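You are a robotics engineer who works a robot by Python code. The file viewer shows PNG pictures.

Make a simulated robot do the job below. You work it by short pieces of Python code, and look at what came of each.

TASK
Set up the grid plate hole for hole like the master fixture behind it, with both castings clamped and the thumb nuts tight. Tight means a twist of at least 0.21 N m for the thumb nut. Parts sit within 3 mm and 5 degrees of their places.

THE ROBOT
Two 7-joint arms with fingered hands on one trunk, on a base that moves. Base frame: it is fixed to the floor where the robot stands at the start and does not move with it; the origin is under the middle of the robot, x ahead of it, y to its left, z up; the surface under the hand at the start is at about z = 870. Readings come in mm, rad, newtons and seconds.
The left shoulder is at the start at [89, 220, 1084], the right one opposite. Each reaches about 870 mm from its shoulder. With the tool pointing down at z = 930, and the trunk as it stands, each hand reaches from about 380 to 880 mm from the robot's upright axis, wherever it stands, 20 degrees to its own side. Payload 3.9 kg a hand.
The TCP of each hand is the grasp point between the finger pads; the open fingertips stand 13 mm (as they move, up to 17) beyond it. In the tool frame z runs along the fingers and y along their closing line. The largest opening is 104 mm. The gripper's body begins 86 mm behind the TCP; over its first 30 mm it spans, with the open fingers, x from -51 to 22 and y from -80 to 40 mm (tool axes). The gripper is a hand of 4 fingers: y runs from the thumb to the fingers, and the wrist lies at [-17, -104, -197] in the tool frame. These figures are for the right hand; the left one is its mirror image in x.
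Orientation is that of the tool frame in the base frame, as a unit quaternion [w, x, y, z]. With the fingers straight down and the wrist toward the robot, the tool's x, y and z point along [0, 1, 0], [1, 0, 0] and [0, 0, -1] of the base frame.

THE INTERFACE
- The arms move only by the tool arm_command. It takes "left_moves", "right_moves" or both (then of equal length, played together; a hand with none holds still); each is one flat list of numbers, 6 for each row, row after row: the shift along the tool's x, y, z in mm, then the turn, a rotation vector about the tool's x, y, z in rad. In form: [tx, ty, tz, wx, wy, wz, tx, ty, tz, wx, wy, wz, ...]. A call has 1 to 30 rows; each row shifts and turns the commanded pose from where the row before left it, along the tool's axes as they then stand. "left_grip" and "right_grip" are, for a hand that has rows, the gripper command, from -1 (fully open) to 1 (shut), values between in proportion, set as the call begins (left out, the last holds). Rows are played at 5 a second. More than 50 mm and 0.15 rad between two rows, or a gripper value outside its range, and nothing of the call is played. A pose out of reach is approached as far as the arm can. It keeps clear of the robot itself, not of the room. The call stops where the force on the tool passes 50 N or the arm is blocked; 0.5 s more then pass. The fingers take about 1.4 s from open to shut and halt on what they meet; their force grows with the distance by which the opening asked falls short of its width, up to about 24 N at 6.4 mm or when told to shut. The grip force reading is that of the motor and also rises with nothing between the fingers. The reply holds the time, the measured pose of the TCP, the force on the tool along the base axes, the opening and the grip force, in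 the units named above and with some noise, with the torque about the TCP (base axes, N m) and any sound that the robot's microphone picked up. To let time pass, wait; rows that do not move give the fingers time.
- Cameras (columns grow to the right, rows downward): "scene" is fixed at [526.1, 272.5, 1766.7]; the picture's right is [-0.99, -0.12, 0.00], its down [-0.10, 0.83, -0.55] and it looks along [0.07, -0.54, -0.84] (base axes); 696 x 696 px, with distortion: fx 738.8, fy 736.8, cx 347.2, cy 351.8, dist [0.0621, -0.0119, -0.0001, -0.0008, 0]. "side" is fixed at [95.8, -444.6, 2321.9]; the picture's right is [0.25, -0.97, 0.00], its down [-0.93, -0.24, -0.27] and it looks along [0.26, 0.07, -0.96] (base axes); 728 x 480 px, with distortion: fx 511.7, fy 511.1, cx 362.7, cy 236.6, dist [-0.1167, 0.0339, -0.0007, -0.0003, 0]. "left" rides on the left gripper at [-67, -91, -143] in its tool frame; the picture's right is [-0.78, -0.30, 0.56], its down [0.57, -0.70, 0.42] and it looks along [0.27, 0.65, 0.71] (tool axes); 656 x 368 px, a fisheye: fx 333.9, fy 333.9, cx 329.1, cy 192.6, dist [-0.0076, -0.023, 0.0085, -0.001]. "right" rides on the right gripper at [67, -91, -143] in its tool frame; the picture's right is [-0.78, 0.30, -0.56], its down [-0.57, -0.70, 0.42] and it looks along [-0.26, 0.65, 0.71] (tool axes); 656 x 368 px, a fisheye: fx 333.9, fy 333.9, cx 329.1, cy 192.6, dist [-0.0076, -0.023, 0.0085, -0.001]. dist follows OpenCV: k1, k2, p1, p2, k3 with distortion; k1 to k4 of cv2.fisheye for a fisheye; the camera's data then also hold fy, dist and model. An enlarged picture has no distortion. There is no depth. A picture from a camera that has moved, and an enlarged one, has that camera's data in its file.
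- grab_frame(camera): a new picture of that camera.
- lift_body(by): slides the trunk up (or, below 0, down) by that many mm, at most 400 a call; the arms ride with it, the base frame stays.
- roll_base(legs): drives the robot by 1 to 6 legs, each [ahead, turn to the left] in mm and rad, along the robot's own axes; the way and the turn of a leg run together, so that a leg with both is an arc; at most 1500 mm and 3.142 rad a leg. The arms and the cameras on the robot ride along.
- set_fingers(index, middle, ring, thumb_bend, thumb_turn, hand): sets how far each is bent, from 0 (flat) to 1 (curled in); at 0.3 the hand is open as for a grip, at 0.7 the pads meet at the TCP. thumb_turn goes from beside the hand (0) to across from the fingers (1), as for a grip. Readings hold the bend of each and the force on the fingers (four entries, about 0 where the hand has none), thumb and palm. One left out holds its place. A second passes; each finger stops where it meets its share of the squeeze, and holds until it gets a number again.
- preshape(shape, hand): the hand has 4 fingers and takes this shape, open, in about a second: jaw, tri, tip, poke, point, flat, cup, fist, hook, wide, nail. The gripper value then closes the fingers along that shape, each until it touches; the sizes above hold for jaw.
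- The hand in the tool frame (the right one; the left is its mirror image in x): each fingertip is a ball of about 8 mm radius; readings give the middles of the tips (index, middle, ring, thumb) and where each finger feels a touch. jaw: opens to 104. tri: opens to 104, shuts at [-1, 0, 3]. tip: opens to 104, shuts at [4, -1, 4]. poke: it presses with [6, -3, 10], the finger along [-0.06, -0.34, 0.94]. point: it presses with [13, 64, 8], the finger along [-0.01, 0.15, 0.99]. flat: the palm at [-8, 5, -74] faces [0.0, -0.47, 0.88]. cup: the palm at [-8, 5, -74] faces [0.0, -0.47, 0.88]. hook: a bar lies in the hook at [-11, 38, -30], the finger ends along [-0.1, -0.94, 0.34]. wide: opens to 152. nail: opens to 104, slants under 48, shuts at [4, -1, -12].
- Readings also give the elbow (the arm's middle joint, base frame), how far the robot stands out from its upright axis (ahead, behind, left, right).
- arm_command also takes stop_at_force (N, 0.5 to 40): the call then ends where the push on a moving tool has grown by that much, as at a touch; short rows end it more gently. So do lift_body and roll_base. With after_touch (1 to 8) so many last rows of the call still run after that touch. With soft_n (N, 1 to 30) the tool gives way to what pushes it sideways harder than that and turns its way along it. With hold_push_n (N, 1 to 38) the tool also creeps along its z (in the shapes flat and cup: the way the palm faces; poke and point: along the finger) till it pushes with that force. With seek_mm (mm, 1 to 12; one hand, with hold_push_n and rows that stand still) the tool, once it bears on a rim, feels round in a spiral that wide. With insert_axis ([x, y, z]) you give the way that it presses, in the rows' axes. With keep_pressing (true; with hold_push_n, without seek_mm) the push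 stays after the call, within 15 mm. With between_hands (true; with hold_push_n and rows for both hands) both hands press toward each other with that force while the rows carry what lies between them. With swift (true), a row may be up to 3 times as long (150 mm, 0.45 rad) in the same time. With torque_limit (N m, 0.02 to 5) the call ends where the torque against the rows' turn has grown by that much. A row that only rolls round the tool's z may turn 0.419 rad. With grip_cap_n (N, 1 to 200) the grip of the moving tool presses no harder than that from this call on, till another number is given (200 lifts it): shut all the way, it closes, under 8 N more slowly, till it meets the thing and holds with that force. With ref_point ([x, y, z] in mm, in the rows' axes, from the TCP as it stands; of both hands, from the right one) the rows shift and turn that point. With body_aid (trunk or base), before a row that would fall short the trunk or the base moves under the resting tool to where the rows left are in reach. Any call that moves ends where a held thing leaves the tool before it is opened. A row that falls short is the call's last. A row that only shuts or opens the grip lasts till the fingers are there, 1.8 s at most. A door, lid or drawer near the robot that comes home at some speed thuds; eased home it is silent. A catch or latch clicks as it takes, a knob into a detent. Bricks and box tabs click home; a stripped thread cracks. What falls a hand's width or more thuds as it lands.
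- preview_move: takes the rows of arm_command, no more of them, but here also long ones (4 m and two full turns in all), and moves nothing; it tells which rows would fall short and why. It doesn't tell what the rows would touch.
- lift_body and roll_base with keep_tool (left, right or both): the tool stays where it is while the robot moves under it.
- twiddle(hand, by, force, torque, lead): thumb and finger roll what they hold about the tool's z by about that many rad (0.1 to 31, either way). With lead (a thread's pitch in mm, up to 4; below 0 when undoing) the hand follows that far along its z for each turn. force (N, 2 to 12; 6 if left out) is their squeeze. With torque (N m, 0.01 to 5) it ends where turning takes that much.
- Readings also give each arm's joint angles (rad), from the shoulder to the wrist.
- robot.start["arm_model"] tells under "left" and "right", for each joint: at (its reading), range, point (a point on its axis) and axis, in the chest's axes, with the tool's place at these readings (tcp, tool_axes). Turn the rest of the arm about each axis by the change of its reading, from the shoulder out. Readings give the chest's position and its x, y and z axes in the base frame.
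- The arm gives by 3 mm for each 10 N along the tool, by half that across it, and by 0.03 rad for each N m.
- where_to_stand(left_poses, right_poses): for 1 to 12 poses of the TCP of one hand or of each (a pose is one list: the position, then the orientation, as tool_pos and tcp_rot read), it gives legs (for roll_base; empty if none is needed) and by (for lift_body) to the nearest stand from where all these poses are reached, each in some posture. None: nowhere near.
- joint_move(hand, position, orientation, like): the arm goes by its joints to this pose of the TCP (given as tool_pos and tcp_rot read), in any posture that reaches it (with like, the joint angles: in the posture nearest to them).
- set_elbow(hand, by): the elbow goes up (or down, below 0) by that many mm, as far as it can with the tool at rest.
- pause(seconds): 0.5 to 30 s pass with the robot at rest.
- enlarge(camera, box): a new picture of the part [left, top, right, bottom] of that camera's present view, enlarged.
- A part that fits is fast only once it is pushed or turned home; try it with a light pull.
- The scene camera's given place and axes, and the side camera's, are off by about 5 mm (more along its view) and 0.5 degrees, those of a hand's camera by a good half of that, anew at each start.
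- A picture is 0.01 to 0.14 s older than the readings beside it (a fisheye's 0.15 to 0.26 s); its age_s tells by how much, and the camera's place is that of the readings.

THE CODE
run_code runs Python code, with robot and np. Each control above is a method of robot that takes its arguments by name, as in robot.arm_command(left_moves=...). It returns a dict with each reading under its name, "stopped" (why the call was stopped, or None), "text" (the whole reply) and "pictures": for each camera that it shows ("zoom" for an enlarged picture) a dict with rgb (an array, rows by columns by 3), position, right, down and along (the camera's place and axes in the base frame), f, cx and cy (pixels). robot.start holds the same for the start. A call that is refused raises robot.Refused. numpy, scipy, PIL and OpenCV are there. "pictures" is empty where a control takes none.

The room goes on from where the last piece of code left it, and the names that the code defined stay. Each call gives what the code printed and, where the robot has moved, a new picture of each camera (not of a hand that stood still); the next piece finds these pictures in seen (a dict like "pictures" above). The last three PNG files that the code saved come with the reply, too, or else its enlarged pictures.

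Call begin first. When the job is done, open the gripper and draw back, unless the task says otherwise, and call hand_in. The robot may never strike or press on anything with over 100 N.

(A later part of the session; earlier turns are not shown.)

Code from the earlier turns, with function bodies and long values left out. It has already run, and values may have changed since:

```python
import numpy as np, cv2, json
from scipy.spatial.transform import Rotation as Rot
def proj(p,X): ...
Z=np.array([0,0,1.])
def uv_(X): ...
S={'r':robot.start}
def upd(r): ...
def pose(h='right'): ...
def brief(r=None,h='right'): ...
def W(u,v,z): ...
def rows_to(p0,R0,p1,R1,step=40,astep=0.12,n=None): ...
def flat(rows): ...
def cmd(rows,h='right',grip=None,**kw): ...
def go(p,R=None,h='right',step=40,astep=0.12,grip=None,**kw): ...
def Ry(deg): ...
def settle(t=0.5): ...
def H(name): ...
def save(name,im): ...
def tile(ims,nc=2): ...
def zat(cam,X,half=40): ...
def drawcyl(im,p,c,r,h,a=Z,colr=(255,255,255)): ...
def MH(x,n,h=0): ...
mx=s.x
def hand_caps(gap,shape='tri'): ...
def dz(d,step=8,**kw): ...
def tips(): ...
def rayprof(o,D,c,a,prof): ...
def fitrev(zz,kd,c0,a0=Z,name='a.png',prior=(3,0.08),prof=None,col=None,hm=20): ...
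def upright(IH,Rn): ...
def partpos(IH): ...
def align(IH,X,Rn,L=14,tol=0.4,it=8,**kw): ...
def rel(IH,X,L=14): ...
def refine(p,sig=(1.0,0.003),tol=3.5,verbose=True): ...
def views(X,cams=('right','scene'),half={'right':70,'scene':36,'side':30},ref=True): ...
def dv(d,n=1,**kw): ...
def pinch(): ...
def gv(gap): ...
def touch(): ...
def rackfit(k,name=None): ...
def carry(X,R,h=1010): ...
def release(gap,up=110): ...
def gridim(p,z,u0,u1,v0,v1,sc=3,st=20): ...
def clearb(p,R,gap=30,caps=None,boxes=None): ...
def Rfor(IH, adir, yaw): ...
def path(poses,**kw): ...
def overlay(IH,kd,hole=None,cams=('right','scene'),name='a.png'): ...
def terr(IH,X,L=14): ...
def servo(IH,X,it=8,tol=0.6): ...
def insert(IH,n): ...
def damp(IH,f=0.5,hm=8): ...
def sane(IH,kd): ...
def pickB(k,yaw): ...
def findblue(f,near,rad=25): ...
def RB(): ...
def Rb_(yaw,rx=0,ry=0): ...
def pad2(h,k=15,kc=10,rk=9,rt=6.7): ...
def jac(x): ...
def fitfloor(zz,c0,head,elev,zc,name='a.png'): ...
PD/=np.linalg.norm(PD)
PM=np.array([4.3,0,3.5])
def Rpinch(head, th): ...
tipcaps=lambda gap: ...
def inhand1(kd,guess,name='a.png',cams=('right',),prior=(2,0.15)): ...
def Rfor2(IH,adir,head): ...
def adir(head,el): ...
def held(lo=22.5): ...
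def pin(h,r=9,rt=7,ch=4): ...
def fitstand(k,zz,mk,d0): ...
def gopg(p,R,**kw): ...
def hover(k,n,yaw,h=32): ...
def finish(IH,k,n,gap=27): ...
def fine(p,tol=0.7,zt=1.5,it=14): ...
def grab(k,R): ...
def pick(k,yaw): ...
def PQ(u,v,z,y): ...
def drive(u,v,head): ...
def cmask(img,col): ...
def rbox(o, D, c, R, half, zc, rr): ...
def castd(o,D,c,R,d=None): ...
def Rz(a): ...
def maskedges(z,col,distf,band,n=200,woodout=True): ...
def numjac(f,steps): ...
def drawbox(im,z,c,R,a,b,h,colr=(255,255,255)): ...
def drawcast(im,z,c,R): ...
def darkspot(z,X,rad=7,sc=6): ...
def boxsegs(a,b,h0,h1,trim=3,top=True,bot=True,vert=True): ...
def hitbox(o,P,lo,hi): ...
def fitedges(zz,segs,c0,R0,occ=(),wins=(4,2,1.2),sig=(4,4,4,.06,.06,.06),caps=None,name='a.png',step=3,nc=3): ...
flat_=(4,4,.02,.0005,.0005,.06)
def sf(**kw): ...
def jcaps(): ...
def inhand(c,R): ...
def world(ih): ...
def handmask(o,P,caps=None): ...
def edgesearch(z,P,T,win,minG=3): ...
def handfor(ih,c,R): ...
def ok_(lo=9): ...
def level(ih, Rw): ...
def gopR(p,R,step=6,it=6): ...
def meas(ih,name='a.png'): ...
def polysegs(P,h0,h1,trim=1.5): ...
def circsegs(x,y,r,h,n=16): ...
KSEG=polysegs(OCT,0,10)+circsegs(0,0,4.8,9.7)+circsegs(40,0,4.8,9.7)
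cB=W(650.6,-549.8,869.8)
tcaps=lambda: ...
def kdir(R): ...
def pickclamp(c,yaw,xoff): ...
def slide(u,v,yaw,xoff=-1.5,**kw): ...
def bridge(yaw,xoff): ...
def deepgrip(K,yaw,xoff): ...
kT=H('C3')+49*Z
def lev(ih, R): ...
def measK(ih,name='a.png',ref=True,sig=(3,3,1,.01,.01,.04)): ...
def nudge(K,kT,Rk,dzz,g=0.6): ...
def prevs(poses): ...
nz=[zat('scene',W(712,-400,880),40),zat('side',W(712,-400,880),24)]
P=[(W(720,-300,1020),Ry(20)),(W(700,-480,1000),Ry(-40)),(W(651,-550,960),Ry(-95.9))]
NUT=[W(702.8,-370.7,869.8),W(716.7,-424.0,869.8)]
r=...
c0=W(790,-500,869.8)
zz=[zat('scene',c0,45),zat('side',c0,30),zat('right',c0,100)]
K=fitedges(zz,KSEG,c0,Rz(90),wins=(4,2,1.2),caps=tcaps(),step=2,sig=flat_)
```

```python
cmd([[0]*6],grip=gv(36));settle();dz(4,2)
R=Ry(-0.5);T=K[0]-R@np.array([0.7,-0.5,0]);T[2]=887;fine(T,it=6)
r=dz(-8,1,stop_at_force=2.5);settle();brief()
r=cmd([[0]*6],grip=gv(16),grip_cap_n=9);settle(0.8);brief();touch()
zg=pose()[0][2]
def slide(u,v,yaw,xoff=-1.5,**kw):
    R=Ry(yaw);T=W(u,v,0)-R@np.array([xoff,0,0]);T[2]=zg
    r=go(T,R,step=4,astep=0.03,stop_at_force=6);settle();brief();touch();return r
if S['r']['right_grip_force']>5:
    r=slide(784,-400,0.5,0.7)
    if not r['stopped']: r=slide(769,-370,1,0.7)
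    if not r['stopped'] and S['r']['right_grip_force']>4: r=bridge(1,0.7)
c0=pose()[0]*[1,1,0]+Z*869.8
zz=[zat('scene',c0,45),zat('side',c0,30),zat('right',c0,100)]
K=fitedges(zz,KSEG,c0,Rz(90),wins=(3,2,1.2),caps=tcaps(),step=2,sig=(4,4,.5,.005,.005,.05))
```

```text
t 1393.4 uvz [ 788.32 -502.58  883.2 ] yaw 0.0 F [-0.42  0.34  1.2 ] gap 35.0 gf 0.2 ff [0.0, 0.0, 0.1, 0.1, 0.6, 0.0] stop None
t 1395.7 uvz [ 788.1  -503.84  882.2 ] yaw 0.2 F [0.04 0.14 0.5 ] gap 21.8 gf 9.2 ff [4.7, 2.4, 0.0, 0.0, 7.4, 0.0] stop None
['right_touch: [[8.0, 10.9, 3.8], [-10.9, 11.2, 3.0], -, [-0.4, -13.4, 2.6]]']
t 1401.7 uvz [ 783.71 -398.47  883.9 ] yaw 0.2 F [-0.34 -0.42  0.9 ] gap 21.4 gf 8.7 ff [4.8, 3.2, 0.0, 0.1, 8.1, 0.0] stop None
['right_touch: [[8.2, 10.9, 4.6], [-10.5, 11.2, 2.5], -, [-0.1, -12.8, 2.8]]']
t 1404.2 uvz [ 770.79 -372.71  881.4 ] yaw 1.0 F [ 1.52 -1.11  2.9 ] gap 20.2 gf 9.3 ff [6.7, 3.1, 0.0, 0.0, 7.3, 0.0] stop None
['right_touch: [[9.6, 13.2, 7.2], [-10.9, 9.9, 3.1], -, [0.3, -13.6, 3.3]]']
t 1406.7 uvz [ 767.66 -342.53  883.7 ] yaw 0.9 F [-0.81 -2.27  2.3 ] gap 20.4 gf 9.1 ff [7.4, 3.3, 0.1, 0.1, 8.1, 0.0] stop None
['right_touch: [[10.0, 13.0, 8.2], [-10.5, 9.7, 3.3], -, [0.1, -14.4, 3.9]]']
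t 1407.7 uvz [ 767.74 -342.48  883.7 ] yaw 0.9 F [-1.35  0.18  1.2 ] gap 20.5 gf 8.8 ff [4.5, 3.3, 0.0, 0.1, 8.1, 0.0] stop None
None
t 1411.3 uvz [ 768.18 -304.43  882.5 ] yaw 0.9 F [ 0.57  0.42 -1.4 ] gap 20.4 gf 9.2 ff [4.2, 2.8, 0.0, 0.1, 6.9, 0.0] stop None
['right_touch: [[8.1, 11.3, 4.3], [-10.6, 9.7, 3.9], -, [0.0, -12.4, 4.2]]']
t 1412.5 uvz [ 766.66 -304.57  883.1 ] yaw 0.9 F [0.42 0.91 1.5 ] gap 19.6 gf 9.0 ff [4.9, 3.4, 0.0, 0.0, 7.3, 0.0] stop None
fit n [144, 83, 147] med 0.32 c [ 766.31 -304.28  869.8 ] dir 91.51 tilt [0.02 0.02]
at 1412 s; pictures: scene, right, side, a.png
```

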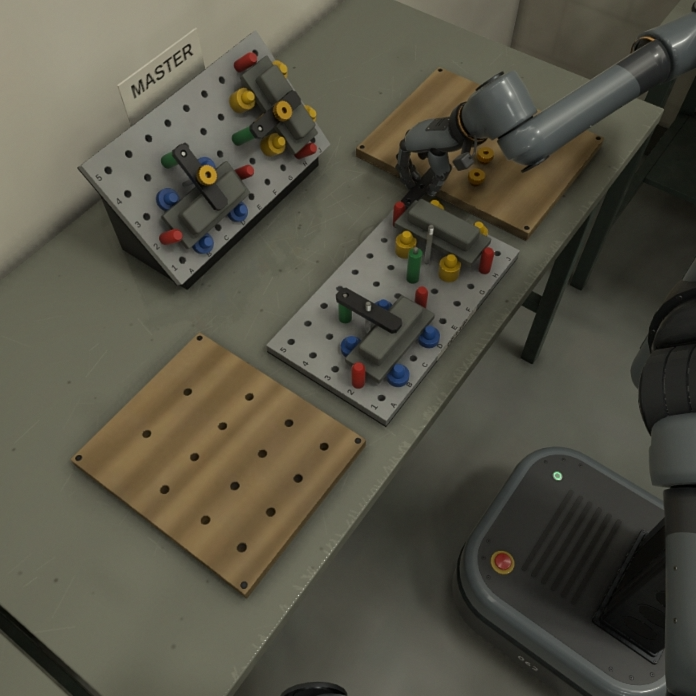

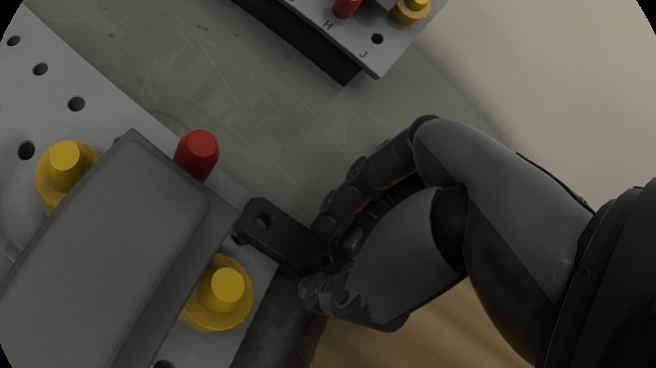

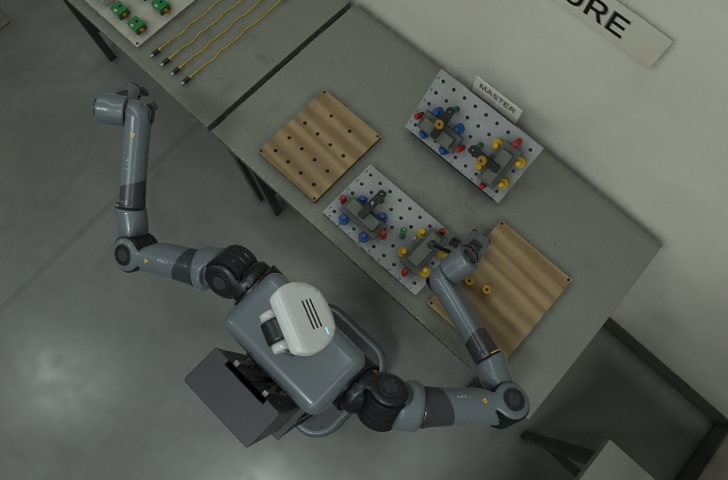

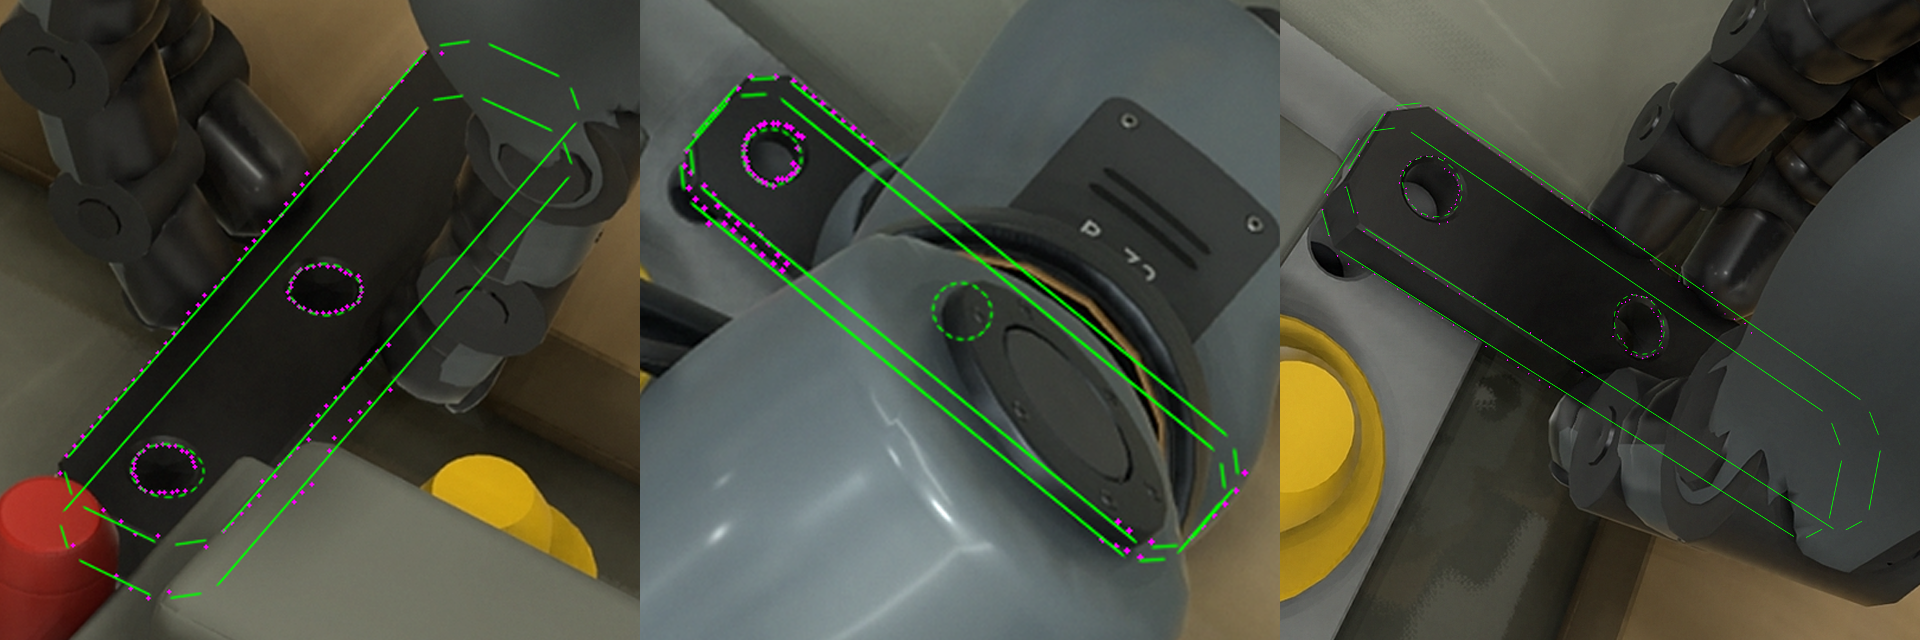

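```python
cmd([[0]*6],grip=gv(34));settle()
R=Ry(0.8);T=K[0]-R@np.array([-0.5,-0.8,0]);T[2]=878.2
r=go(T,R,step=1.5,stop_at_force=3);print(r['stopped']);fine(T,tol=0.8,zt=0.8,it=5);brief();touch()
r=cmd([[0]*6],grip=gv(12),grip_cap_n=16);settle(0.8);brief();tips();touch()
pg=pose()[0]
if S['r']['right_grip_force']>10:
    r=dz(10,2);r=upd(robot.pause(seconds=3));brief();tips();touch();print(r['right_mean force'],r['right_moment'])
    c0=K[0]+Z*(pose()[0][2]-pg[2])
    zz=[zat('scene',c0,45),zat('side',c0,30),zat('right',c0,100)]
    K2=fitedges(zz,KSEG,c0,K[1],wins=(3,2,1.2),caps=tcaps(),step=2,sig=(3,3,1.5,.02,.02,.05))
    IHK=lev(inhand(*K2),None);print(IHK[0])
    kT=H('G3')+62.5*Z;pT,RT=handfor(IHK,kT,Rz(90));print(uv_(pT),prevs([(pose()[0]+Z*100,R),(pT+Z*50,RT),(pT,RT)]))
```

```text
None
t 1419.9 uvz [ 767.98 -305.11  878.3 ] yaw 0.9 F [-0.57 -0.2  -0.9 ] gap 35.0 gf 0.2 ff [0.0, 0.0, 0.1, 0.0, 0.1, 0.1] stop None
[]
t 1422.0 uvz [ 768.11 -305.15  878.  ] yaw 0.9 F [1.19 0.53 0.5 ] gap 21.9 gf 16.2 ff [7.4, 5.8, 0.0, 0.1, 12.9, 0.0] stop None
[[7.3, 17.3, 3.9], [-11.0, 18.3, 2.5], [-30.0, -5.6, -63.9], [0.1, -18.2, 2.7]]
['right_touch: [[8.1, 11.4, 3.8], [-11.4, 12.1, 3.0], -, [-0.4, -11.5, 2.1]]']
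t 1426.5 uvz [ 767.4 -302.8  889.3] yaw 0.9 F [ 0.89  0.03 -1.5 ] gap 21.9 gf 15.8 ff [7.1, 5.8, 0.1, 0.0, 13.0, 0.0] stop None
[[7.3, 17.3, 3.9], [-11.0, 18.3, 2.5], [-30.0, -5.6, -63.9], [0.1, -18.2, 2.7]]
['right_touch: [[8.0, 12.9, 3.8], [-11.7, 11.5, 3.4], -, [0.3, -12.2, 2.5]]']
[-0.14, 0.02, -1.62] [0.02, 0.0, -0.01]
fit n [168, 81, 149] med 0.24 c [ 767.66 -303.53  881.49] dir 90.11 tilt [0.49 0.47]
[-0.76  0.26  7.81]
4 every row is in reach
[ 675.49 -177.93  940.12] True
at 1426 s; pictures: scene, right, side, a.png
```

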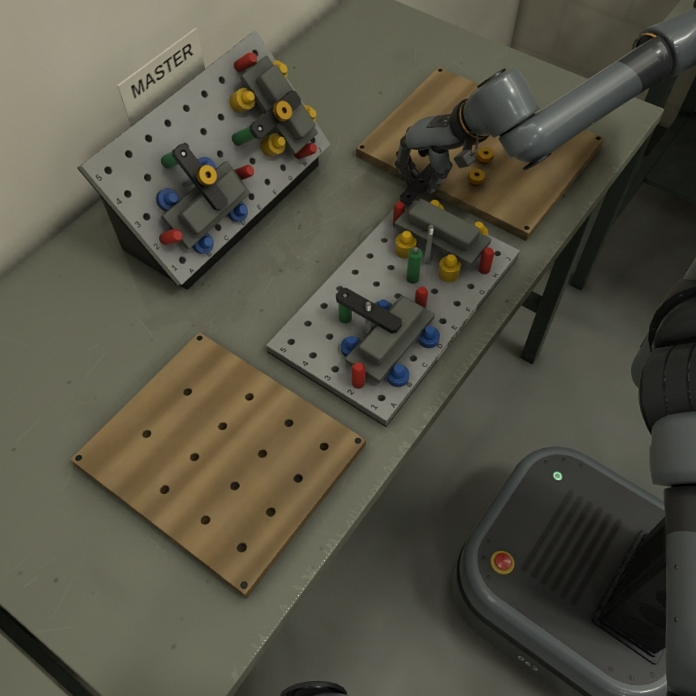

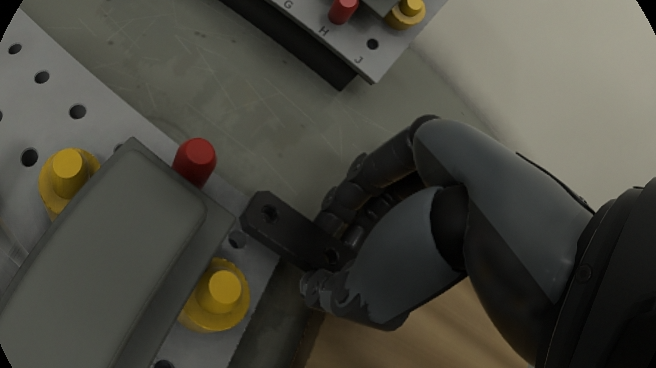

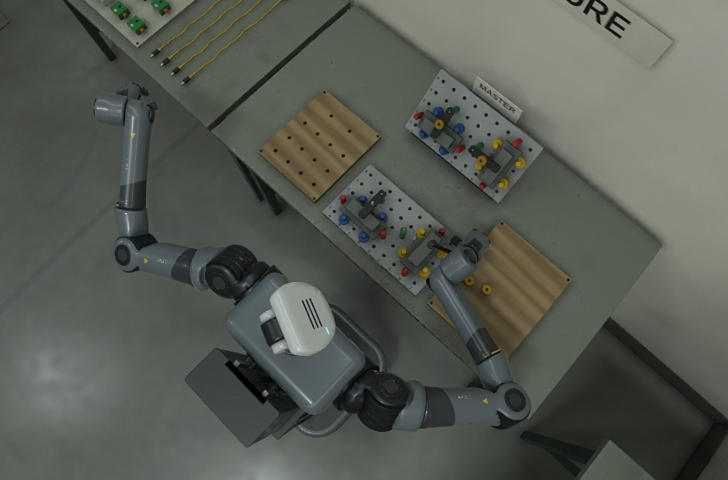

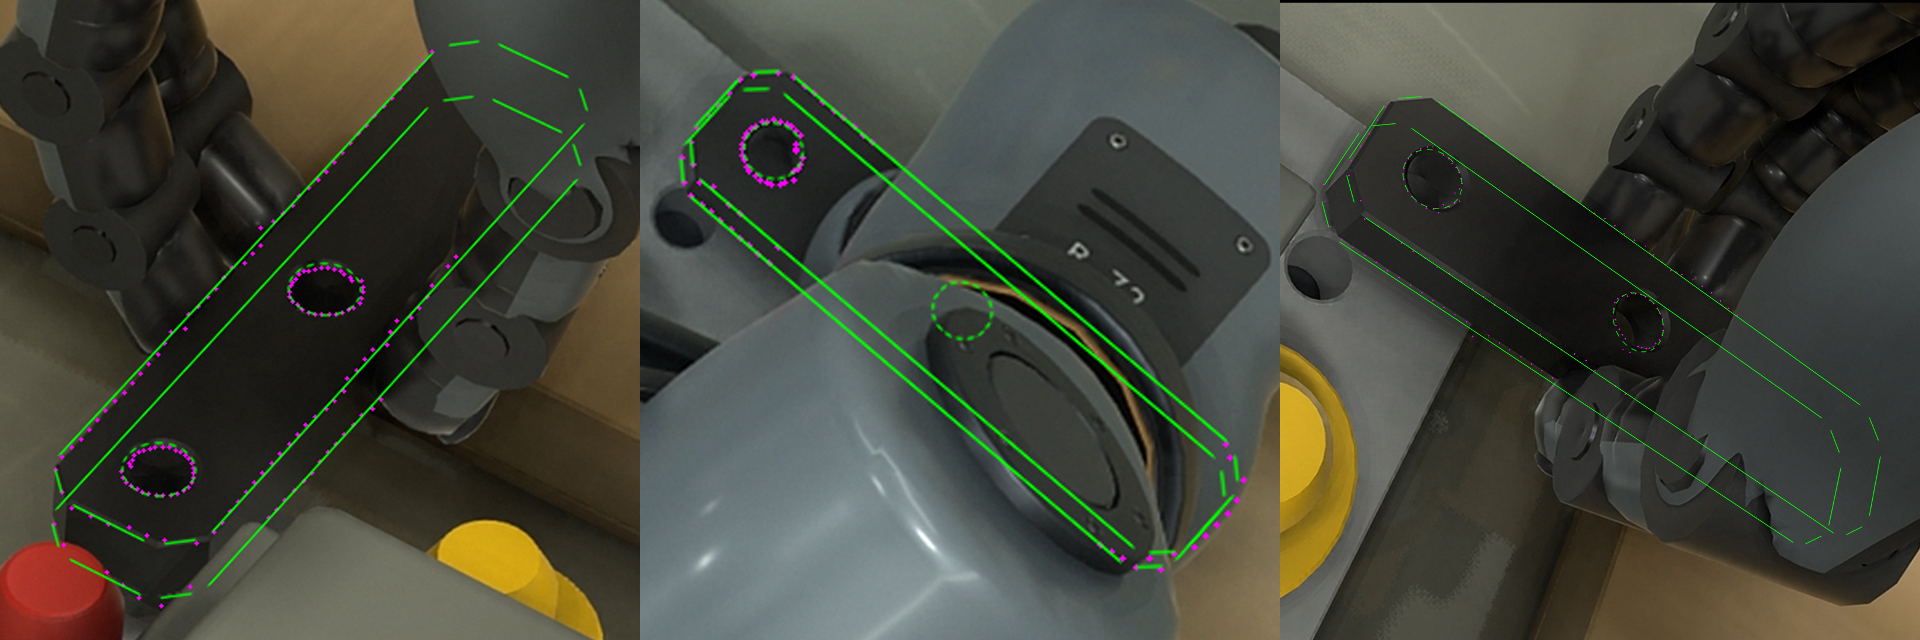

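```python
p,R=pose()
go(p+Z*100,step=10)
if ok_(): go(pT+Z*50,RT,step=15,astep=0.08)
if ok_(): gopR(pT+Z*26.5,RT,step=6)
K3=measK(IHK);print('target',uv_(kT))
top=869.8+83
for k in range(5):
    e=uv_(kT-K3[0])
    if np.linalg.norm(e[:2])<0.55 and K3[0][2]<top+4:break
    r=nudge(K3,kT,Rz(90),min(0,top+2.5-K3[0][2]));settle()
    if r['stopped']:print(r['stopped']);break
    K3=measK(IHK)
brief()
if np.linalg.norm((kT-K3[0])[:2])<1:
    r=dz(-11,1,stop_at_force=3);print(r['stopped']);r2=upd(robot.pause(seconds=0.6));brief();print(r2['right_mean force'],r2['right_moment'])
    K3=measK(IHK)
```

```text
refine 12 mean err [ 0.04 -0.41] dx [ 0.21 -0.06 -0.51] [-0.1   0.87 -0.66] res 0.56
fit n [180, 71, 152] med 0.25 c [ 676.16 -178.29  958.32] dir 90.55 tilt [ 0.14 -0.05]
pred [ 675.58 -178.37  958.29]
target [ 675.76 -178.69  932.31]
refine 12 mean err [0.13 0.06] dx [-0.63  0.14  1.49] [ 0.45  1.   -0.99] res 0.59
fit n [182, 71, 152] med 0.26 c [ 675.7  -178.5   955.33] dir 90.09 tilt [ 0.23 -0.19]
pred [ 675.26 -179.89  955.39]
t 1436.2 uvz [ 675.01 -179.14  963.2 ] yaw 0.5 F [-0.36  0.03 -2.7 ] gap 21.8 gf 16.0 ff [7.1, 5.8, 0.1, 0.0, 13.1, 0.0] stop None
None
t 1439.3 uvz [ 674.91 -177.72  954.3 ] yaw 0.5 F [-0.2  -0.68 -1.8 ] gap 21.8 gf 15.4 ff [7.1, 5.9, 0.0, 0.0, 13.1, 0.1] stop None
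[-0.88, -0.38, -1.6] [0.01, -0.02, 0.0]
refine 14 mean err [-1.01  0.02] dx [ 0.39 -0.53 -0.02] [-0.66 -1.02 -0.5 ] res 1.07
fit n [182, 74, 154] med 0.27 c [ 675.93 -177.68  945.23] dir 90.21 tilt [ 0.44 -0.16]
pred [ 675.16 -178.47  946.49]
at 1439 s; pictures: scene, right, side, a.png
```

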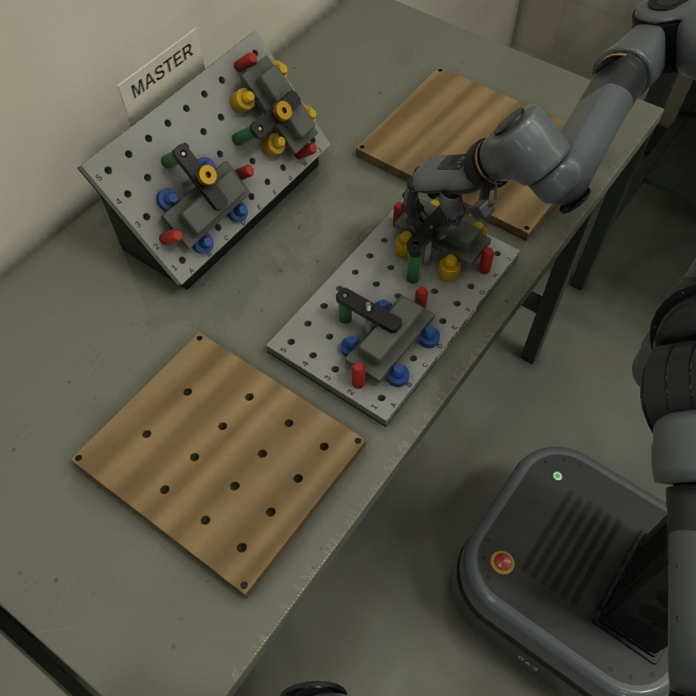

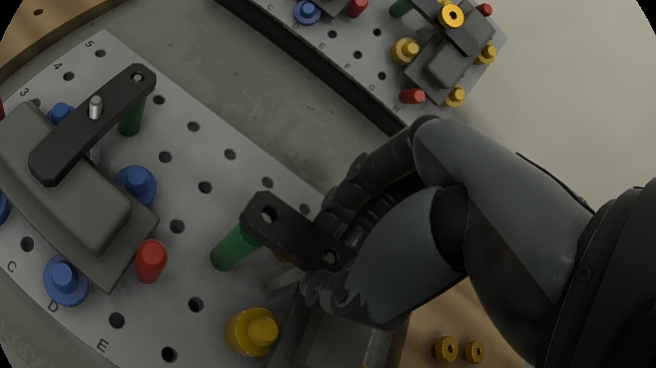

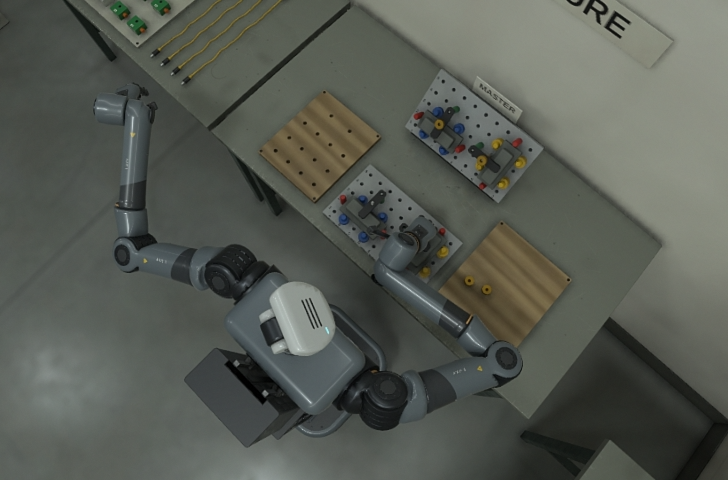

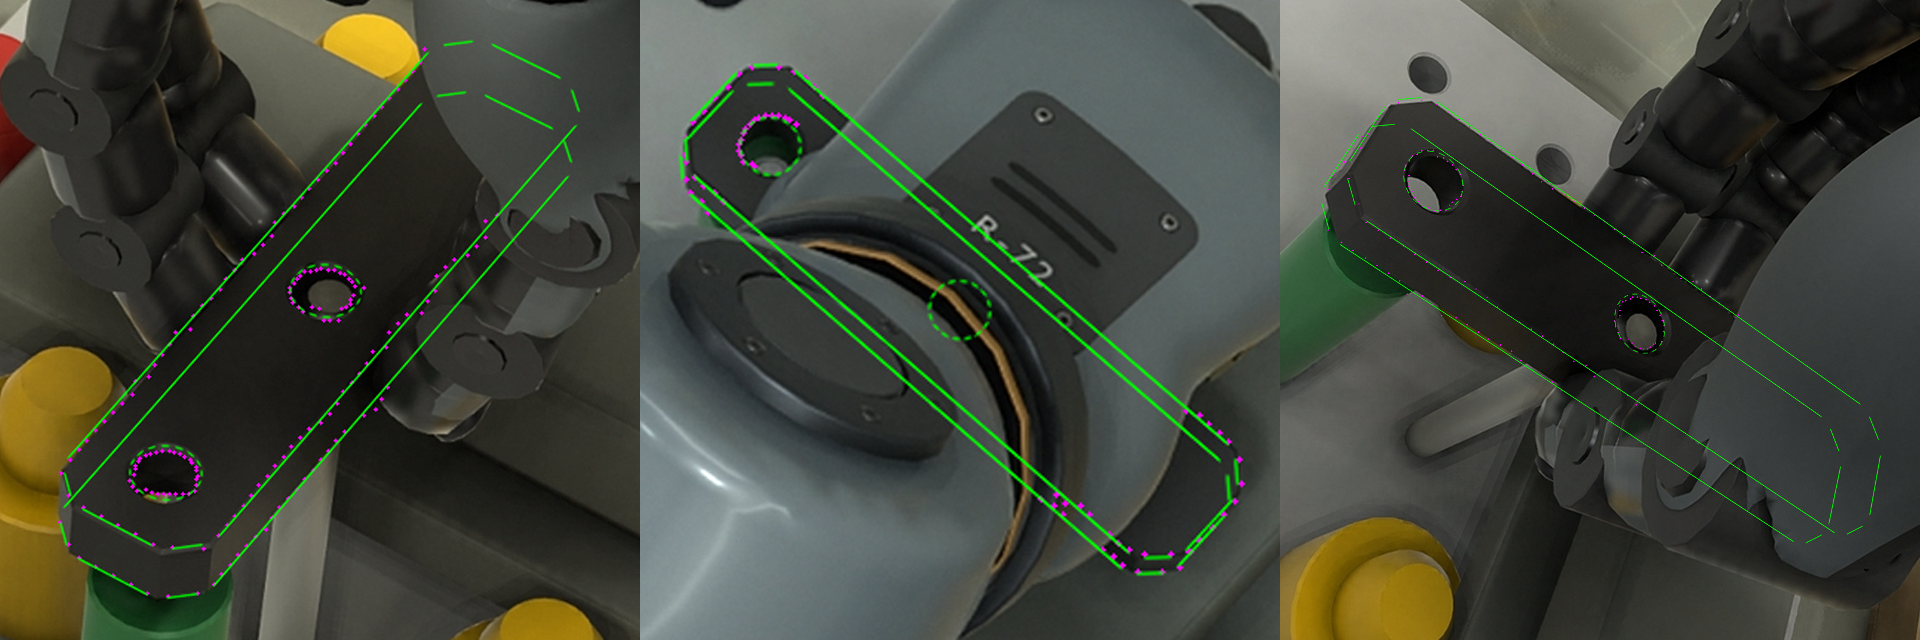

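```python
r=dv((0,-0.5,-17),17,stop_at_force=4);print(r['stopped']);r2=upd(robot.pause(seconds=0.6));brief();print(uv_(r2['right_mean force']),uv_(r2['right_moment']));touch()
K3=measK(IHK,sig=(3,3,2,.03,.03,.04),name=None)
if K3[0][2]<933.6:
    cmd([[0]*6],grip=gv(32));settle();brief()
    r=dz(30,5,stop_at_force=4);print(r['stopped'])
    if not r['stopped']:
        dz(50,25); go(W(740,-520,1030),Ry(30))
        zz=[zat('scene',kT,48),zat('side',kT,30)]
        KBf=fitedges(zz,KSEG,kT,Rz(90),wins=(2,1.2),step=2,sig=(3,3,2,.03,.03,.04))
        z1=zat('scene',H('G3')+75*Z,14);z2=zat('scene',H('C3')+62*Z,14);save('b.png',tile([z1['rgb'],z2['rgb']],2))
        z1=zat('scene',MH(mx,'C3',65),30);z2=zat('scene',MH(mx,'G3',80),30);save('c.png',tile([z1['rgb'],z2['rgb']],2))
```

```text
stopped in row 16 (right hand): the force on the tool changed by as much as was asked; the commanded pose now lies on the row's line, as far along as the tool got
t 1443.7 uvz [ 674.47 -177.95  939.9 ] yaw 0.5 F [-0.73  0.29 -0.8 ] gap 21.9 gf 15.8 ff [6.7, 6.4, 0.0, 0.1, 13.3, 0.1] stop None
[-0.1  -0.35 -0.56] [ 0.03  0.01 -0.04]
['right_touch: [[8.2, 11.8, 3.1], [-11.4, 11.9, 3.4], -, [0.4, -12.8, 2.1]]']
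refine 14 mean err [0.15 0.46] dx [0.04 0.12 0.6 ] [ 1.    0.18 -0.25] res 0.59
fit n [175, 69, 141] med 0.26 c [ 674.89 -178.3   933.05] dir 89.61 tilt [0.86 0.49]
pred [ 674.72 -178.7   932.09]
t 1445.6 uvz [ 674.89 -178.3   939.7 ] yaw 0.5 F [ 0.22 -1.02 -0.4 ] gap 32.4 gf 0.1 ff [0.0, 0.1, 0.1, 0.0, 0.0, 0.0] stop None
None
fit n [216, 209] med 0.21 c [ 675.61 -178.3   931.77] dir 90.19 tilt [-0.66 -0.22]
at 1450 s; pictures: scene, right, side, a.png, b.png, c.png
```

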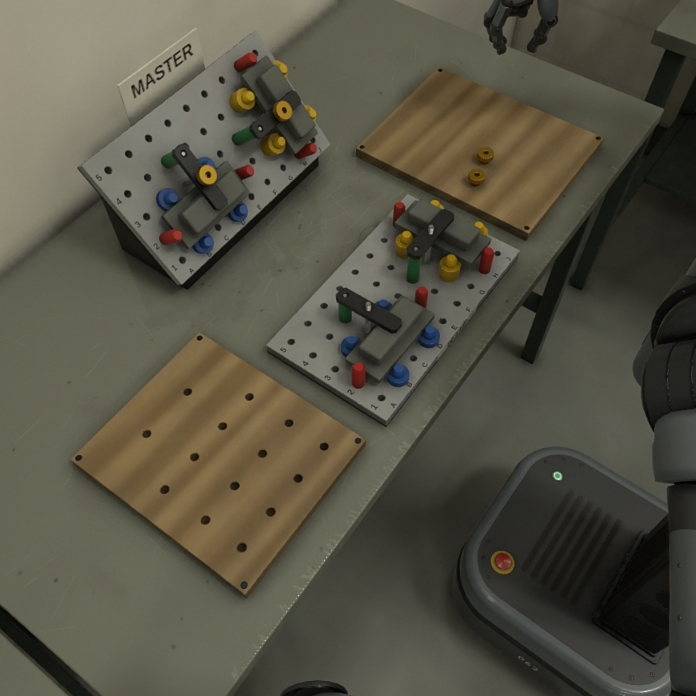

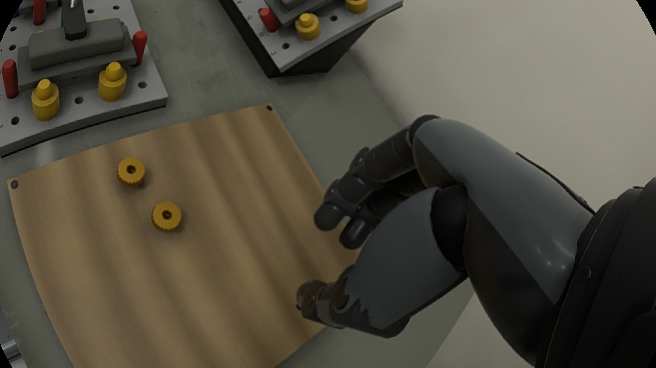

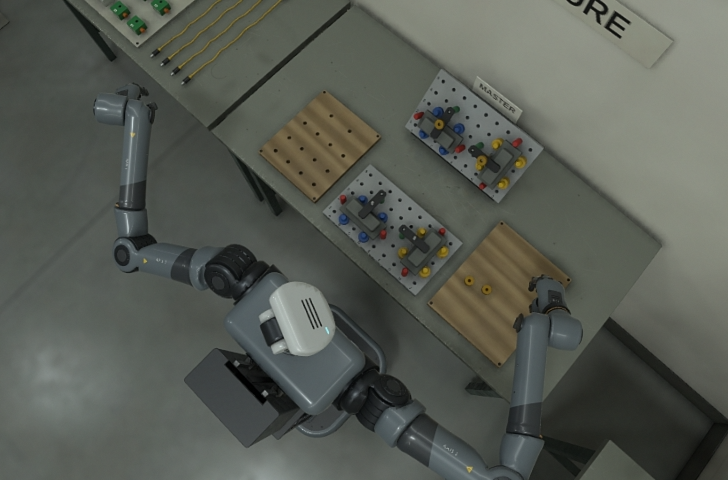

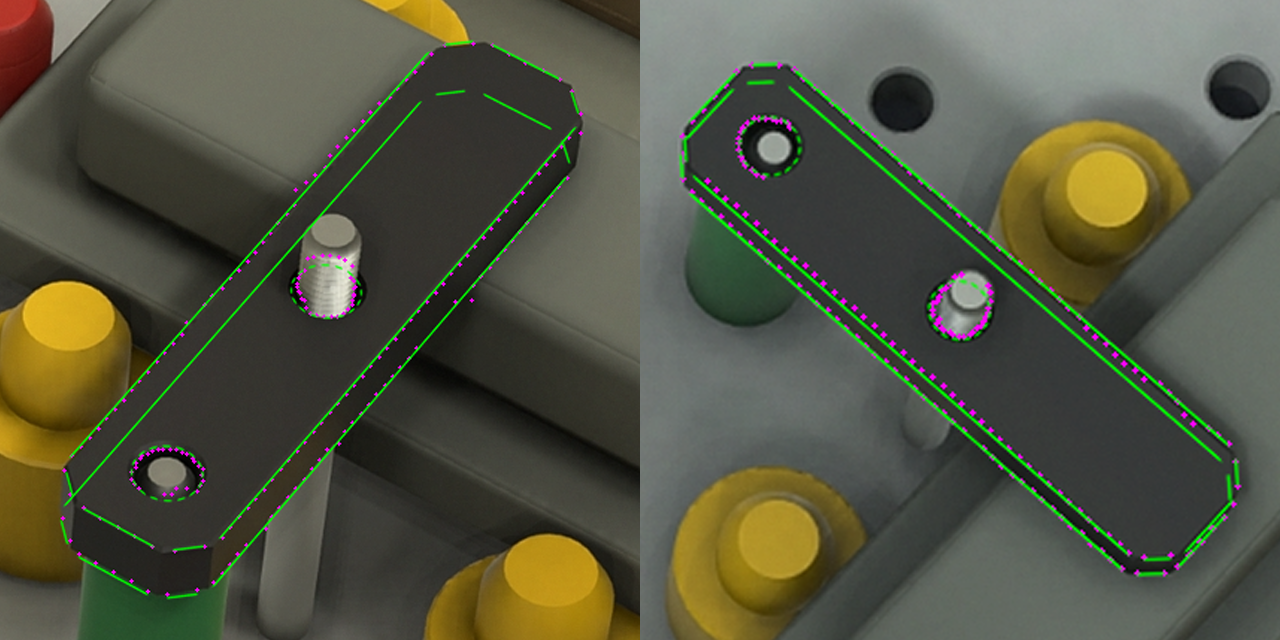

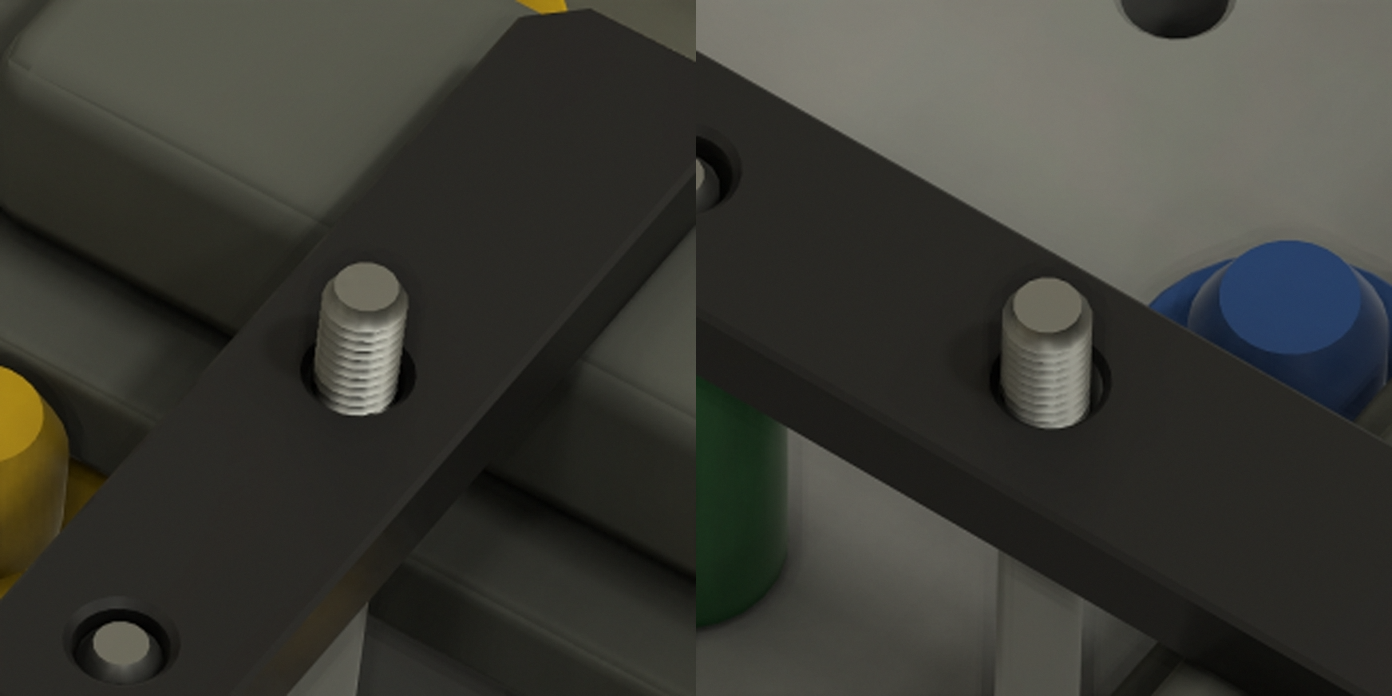

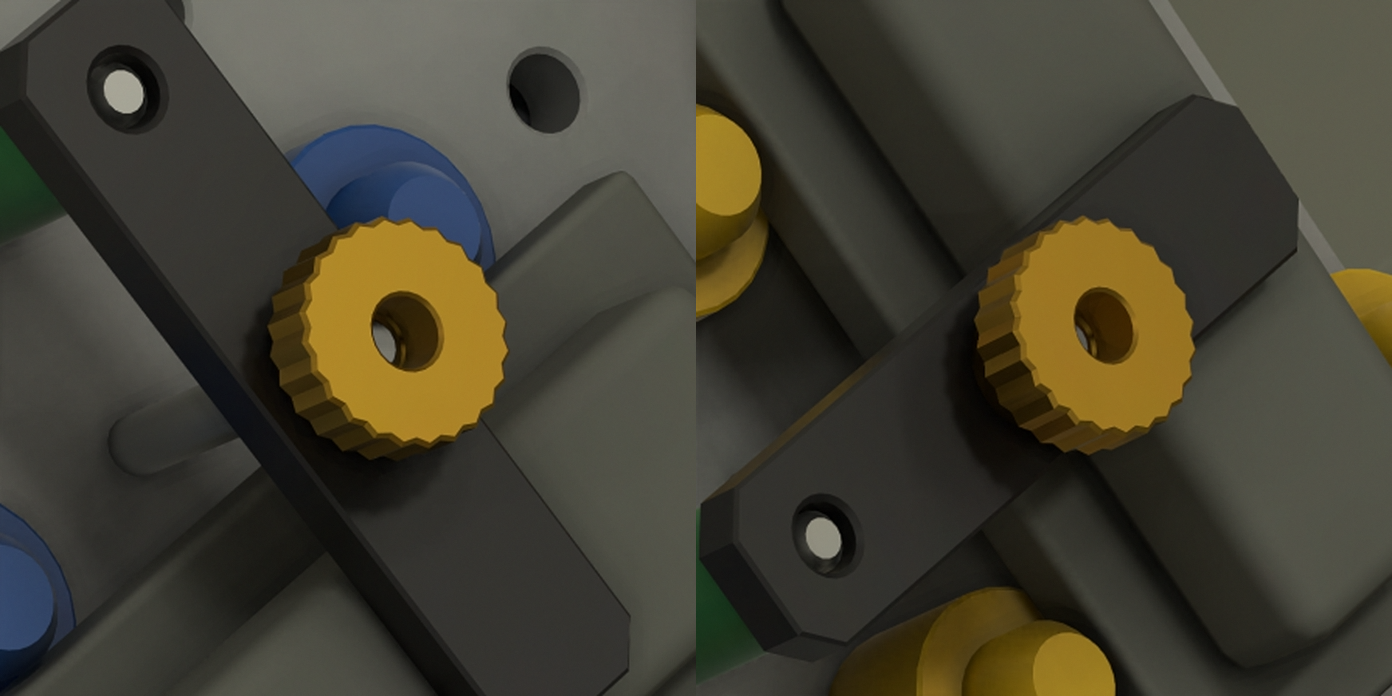

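```python
def ring(r,h,up,n=20,side=True):
    ez=np.array([0,0,1.]);A=np.linspace(0,2*np.pi,n+1);L=[]
    for a,b in zip(A[:-1],A[1:]):
        m=(a+b)/2;nn=np.array([np.cos(m),np.sin(m),0])
        L.append((np.array([r*np.cos(a+.08),r*np.sin(a+.08),h]),np.array([r*np.cos(b-.08),r*np.sin(b-.08),h]),ez if up else -ez,nn))
    return L
NSEG=ring(13.4,19.8,True)+ring(13.4,9.2,False)+ring(8.3,0.2,False)+circsegs(0,0,4.6,19.9)
NOCC=[([-11,-11,9.5],[11,11,19])]
for i,c in enumerate(NUT):
    zz=[zat('scene',c+10*Z,16),zat('side',c+10*Z,11),zat('right',c+10*Z,30)]
    N=fitedges(zz[:2],NSEG,c,Rz(0),NOCC,wins=(1.5,1),step=2,sig=(3,3,.02,.0005,.0005,.0005),name='ab'[i]+'.png');NUT[i]=N[0]
r=upd(robot.preshape(shape='tip',hand='right'));settle(1.0)
cmd([[0]*6],grip=gv(28),grip_cap_n=12);settle();brief();tips()
cmd([[0]*6],grip=gv(40));settle();brief();tips()
print(PD,PM)
```

```text
fit n [106, 85] med 0.19 c [ 702.64 -370.68  869.8 ] dir 0.00 tilt [-0.  0.]
fit n [106, 85] med 0.19 c [ 716.75 -424.05  869.8 ] dir 0.00 tilt [0. 0.]
t 1455.2 uvz [ 740.47 -518.43 1027.7 ] yaw 29.7 F [ 0.3  0.5 -0.3] gap 28.4 gf 0.2 ff [0.0, 0.0, 0.1, 0.0, 0.0, 0.0] stop None
[[8.9, 21.5, 4.6], [-11.0, -3.1, -45.4], [-30.6, -6.4, -54.0], [0.3, -22.2, 2.8]]
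t 1456.3 uvz [ 740.47 -518.43 1027.7 ] yaw 29.7 F [-0.26 -0.14 -0.5 ] gap 39.4 gf 0.2 ff [0.1, 0.0, 0.0, 0.1, 0.1, 0.0] stop None
[[8.7, 27.1, 3.8], [-11.0, -3.1, -45.4], [-30.6, -6.4, -54.0], [-0.4, -27.8, 3.1]]
[0.2  0.98 0.02] [4.3 0.  3.5]
at 1456 s; pictures: scene, right, side, a.png, b.png
```

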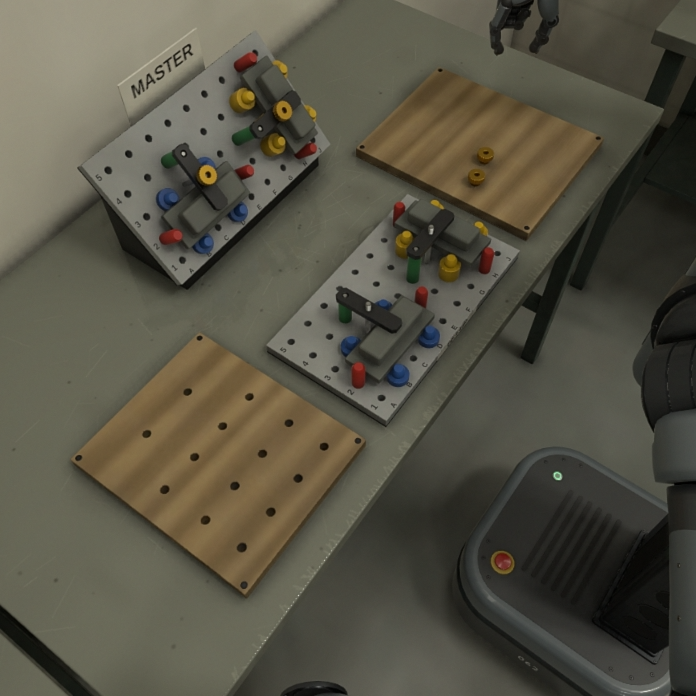

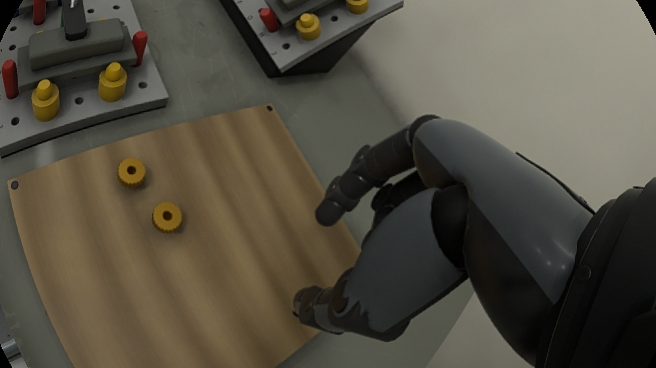

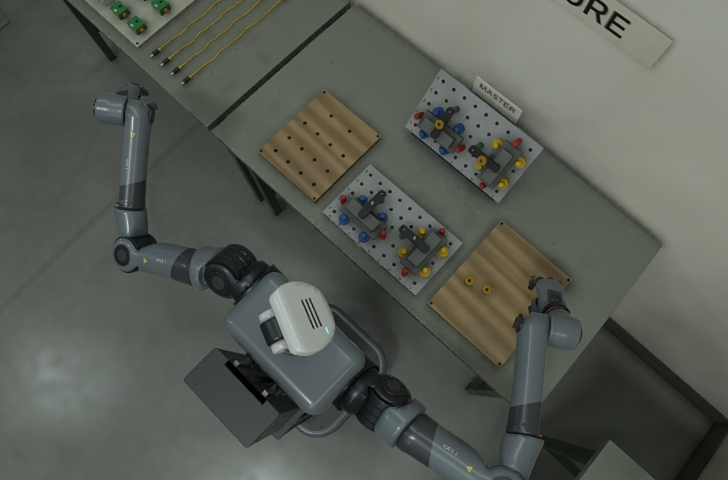

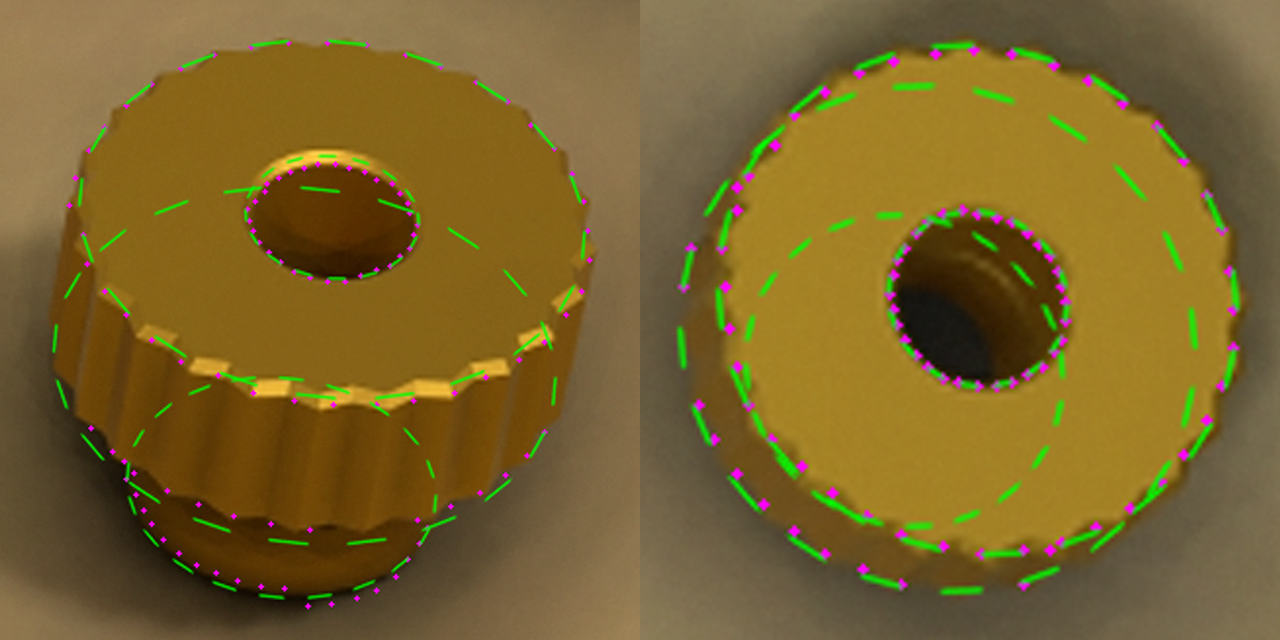

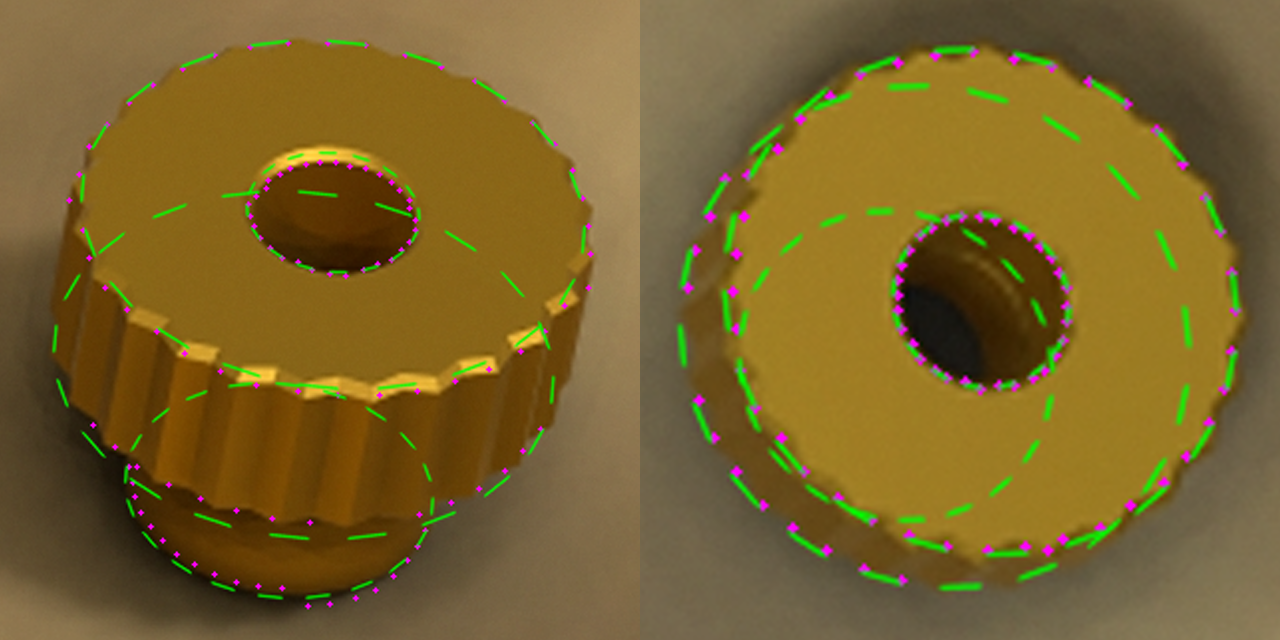

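```python
NSEG=ring(13.4,19.8,True)+ring(13.5,10.2,False)+ring(8.3,0.3,False)+circsegs(0,0,4.5,19.8)
def pcaps():
    t=np.array(S['r']['right_fingertips']);C=hand_caps(S['r']['right_finger_gap']);return C[:6]+C[9:]
NP=np.array([4.4,-0.3,0])
def tonut(c,yaw):
    R=Ry(yaw);T=c-R@NP;T[2]=888.0
    if not prevs([(T+Z*50,R),(T,R)]):return
    go(T+Z*50,R);gopR(T+Z*22,R,step=8);r=go(T,R,step=4,stop_at_force=3);print(r['stopped']);fine(T,tol=0.5,zt=0.8,it=8);brief()
    zz=[zat('scene',c+10*Z,24),zat('right',c+10*Z,60)]
    t=np.array(S['r']['right_fingertips']);p,R=pose();ims=[]
    for z in zz:
        im=z['rgb'].copy();drawcyl(im,z,c,13.6,20,Z)
        for k in(0,3):
            q=proj(z,p+R@t[k])[0];cv2.circle(im,(int(q[0]),int(q[1])),int(7.8*z['f']/np.linalg.norm(p+R@t[k]-z['position'])),(0,255,0),1)
        ims.append(im)
    save('a.png',tile(ims,2));print('nut in tool',R.T@(c+15*Z-p),'mid',(t[0]+t[3])/2)
tonut(NUT[0],20)
```

```text
3 every row is in reach
None
t 1474.1 uvz [ 703.36 -375.21  888.4 ] yaw 20.3 F [ 0.41 -0.12 -0.1 ] gap 39.4 gf 0.1 ff [0.1, 0.0, 0.0, 0.0, 0.0, 0.0] stop None
nut in tool [4.5  0.9  3.59] mid [ 4.15 -0.35  3.45]
at 1474 s; pictures: scene, right, side, a.png
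```

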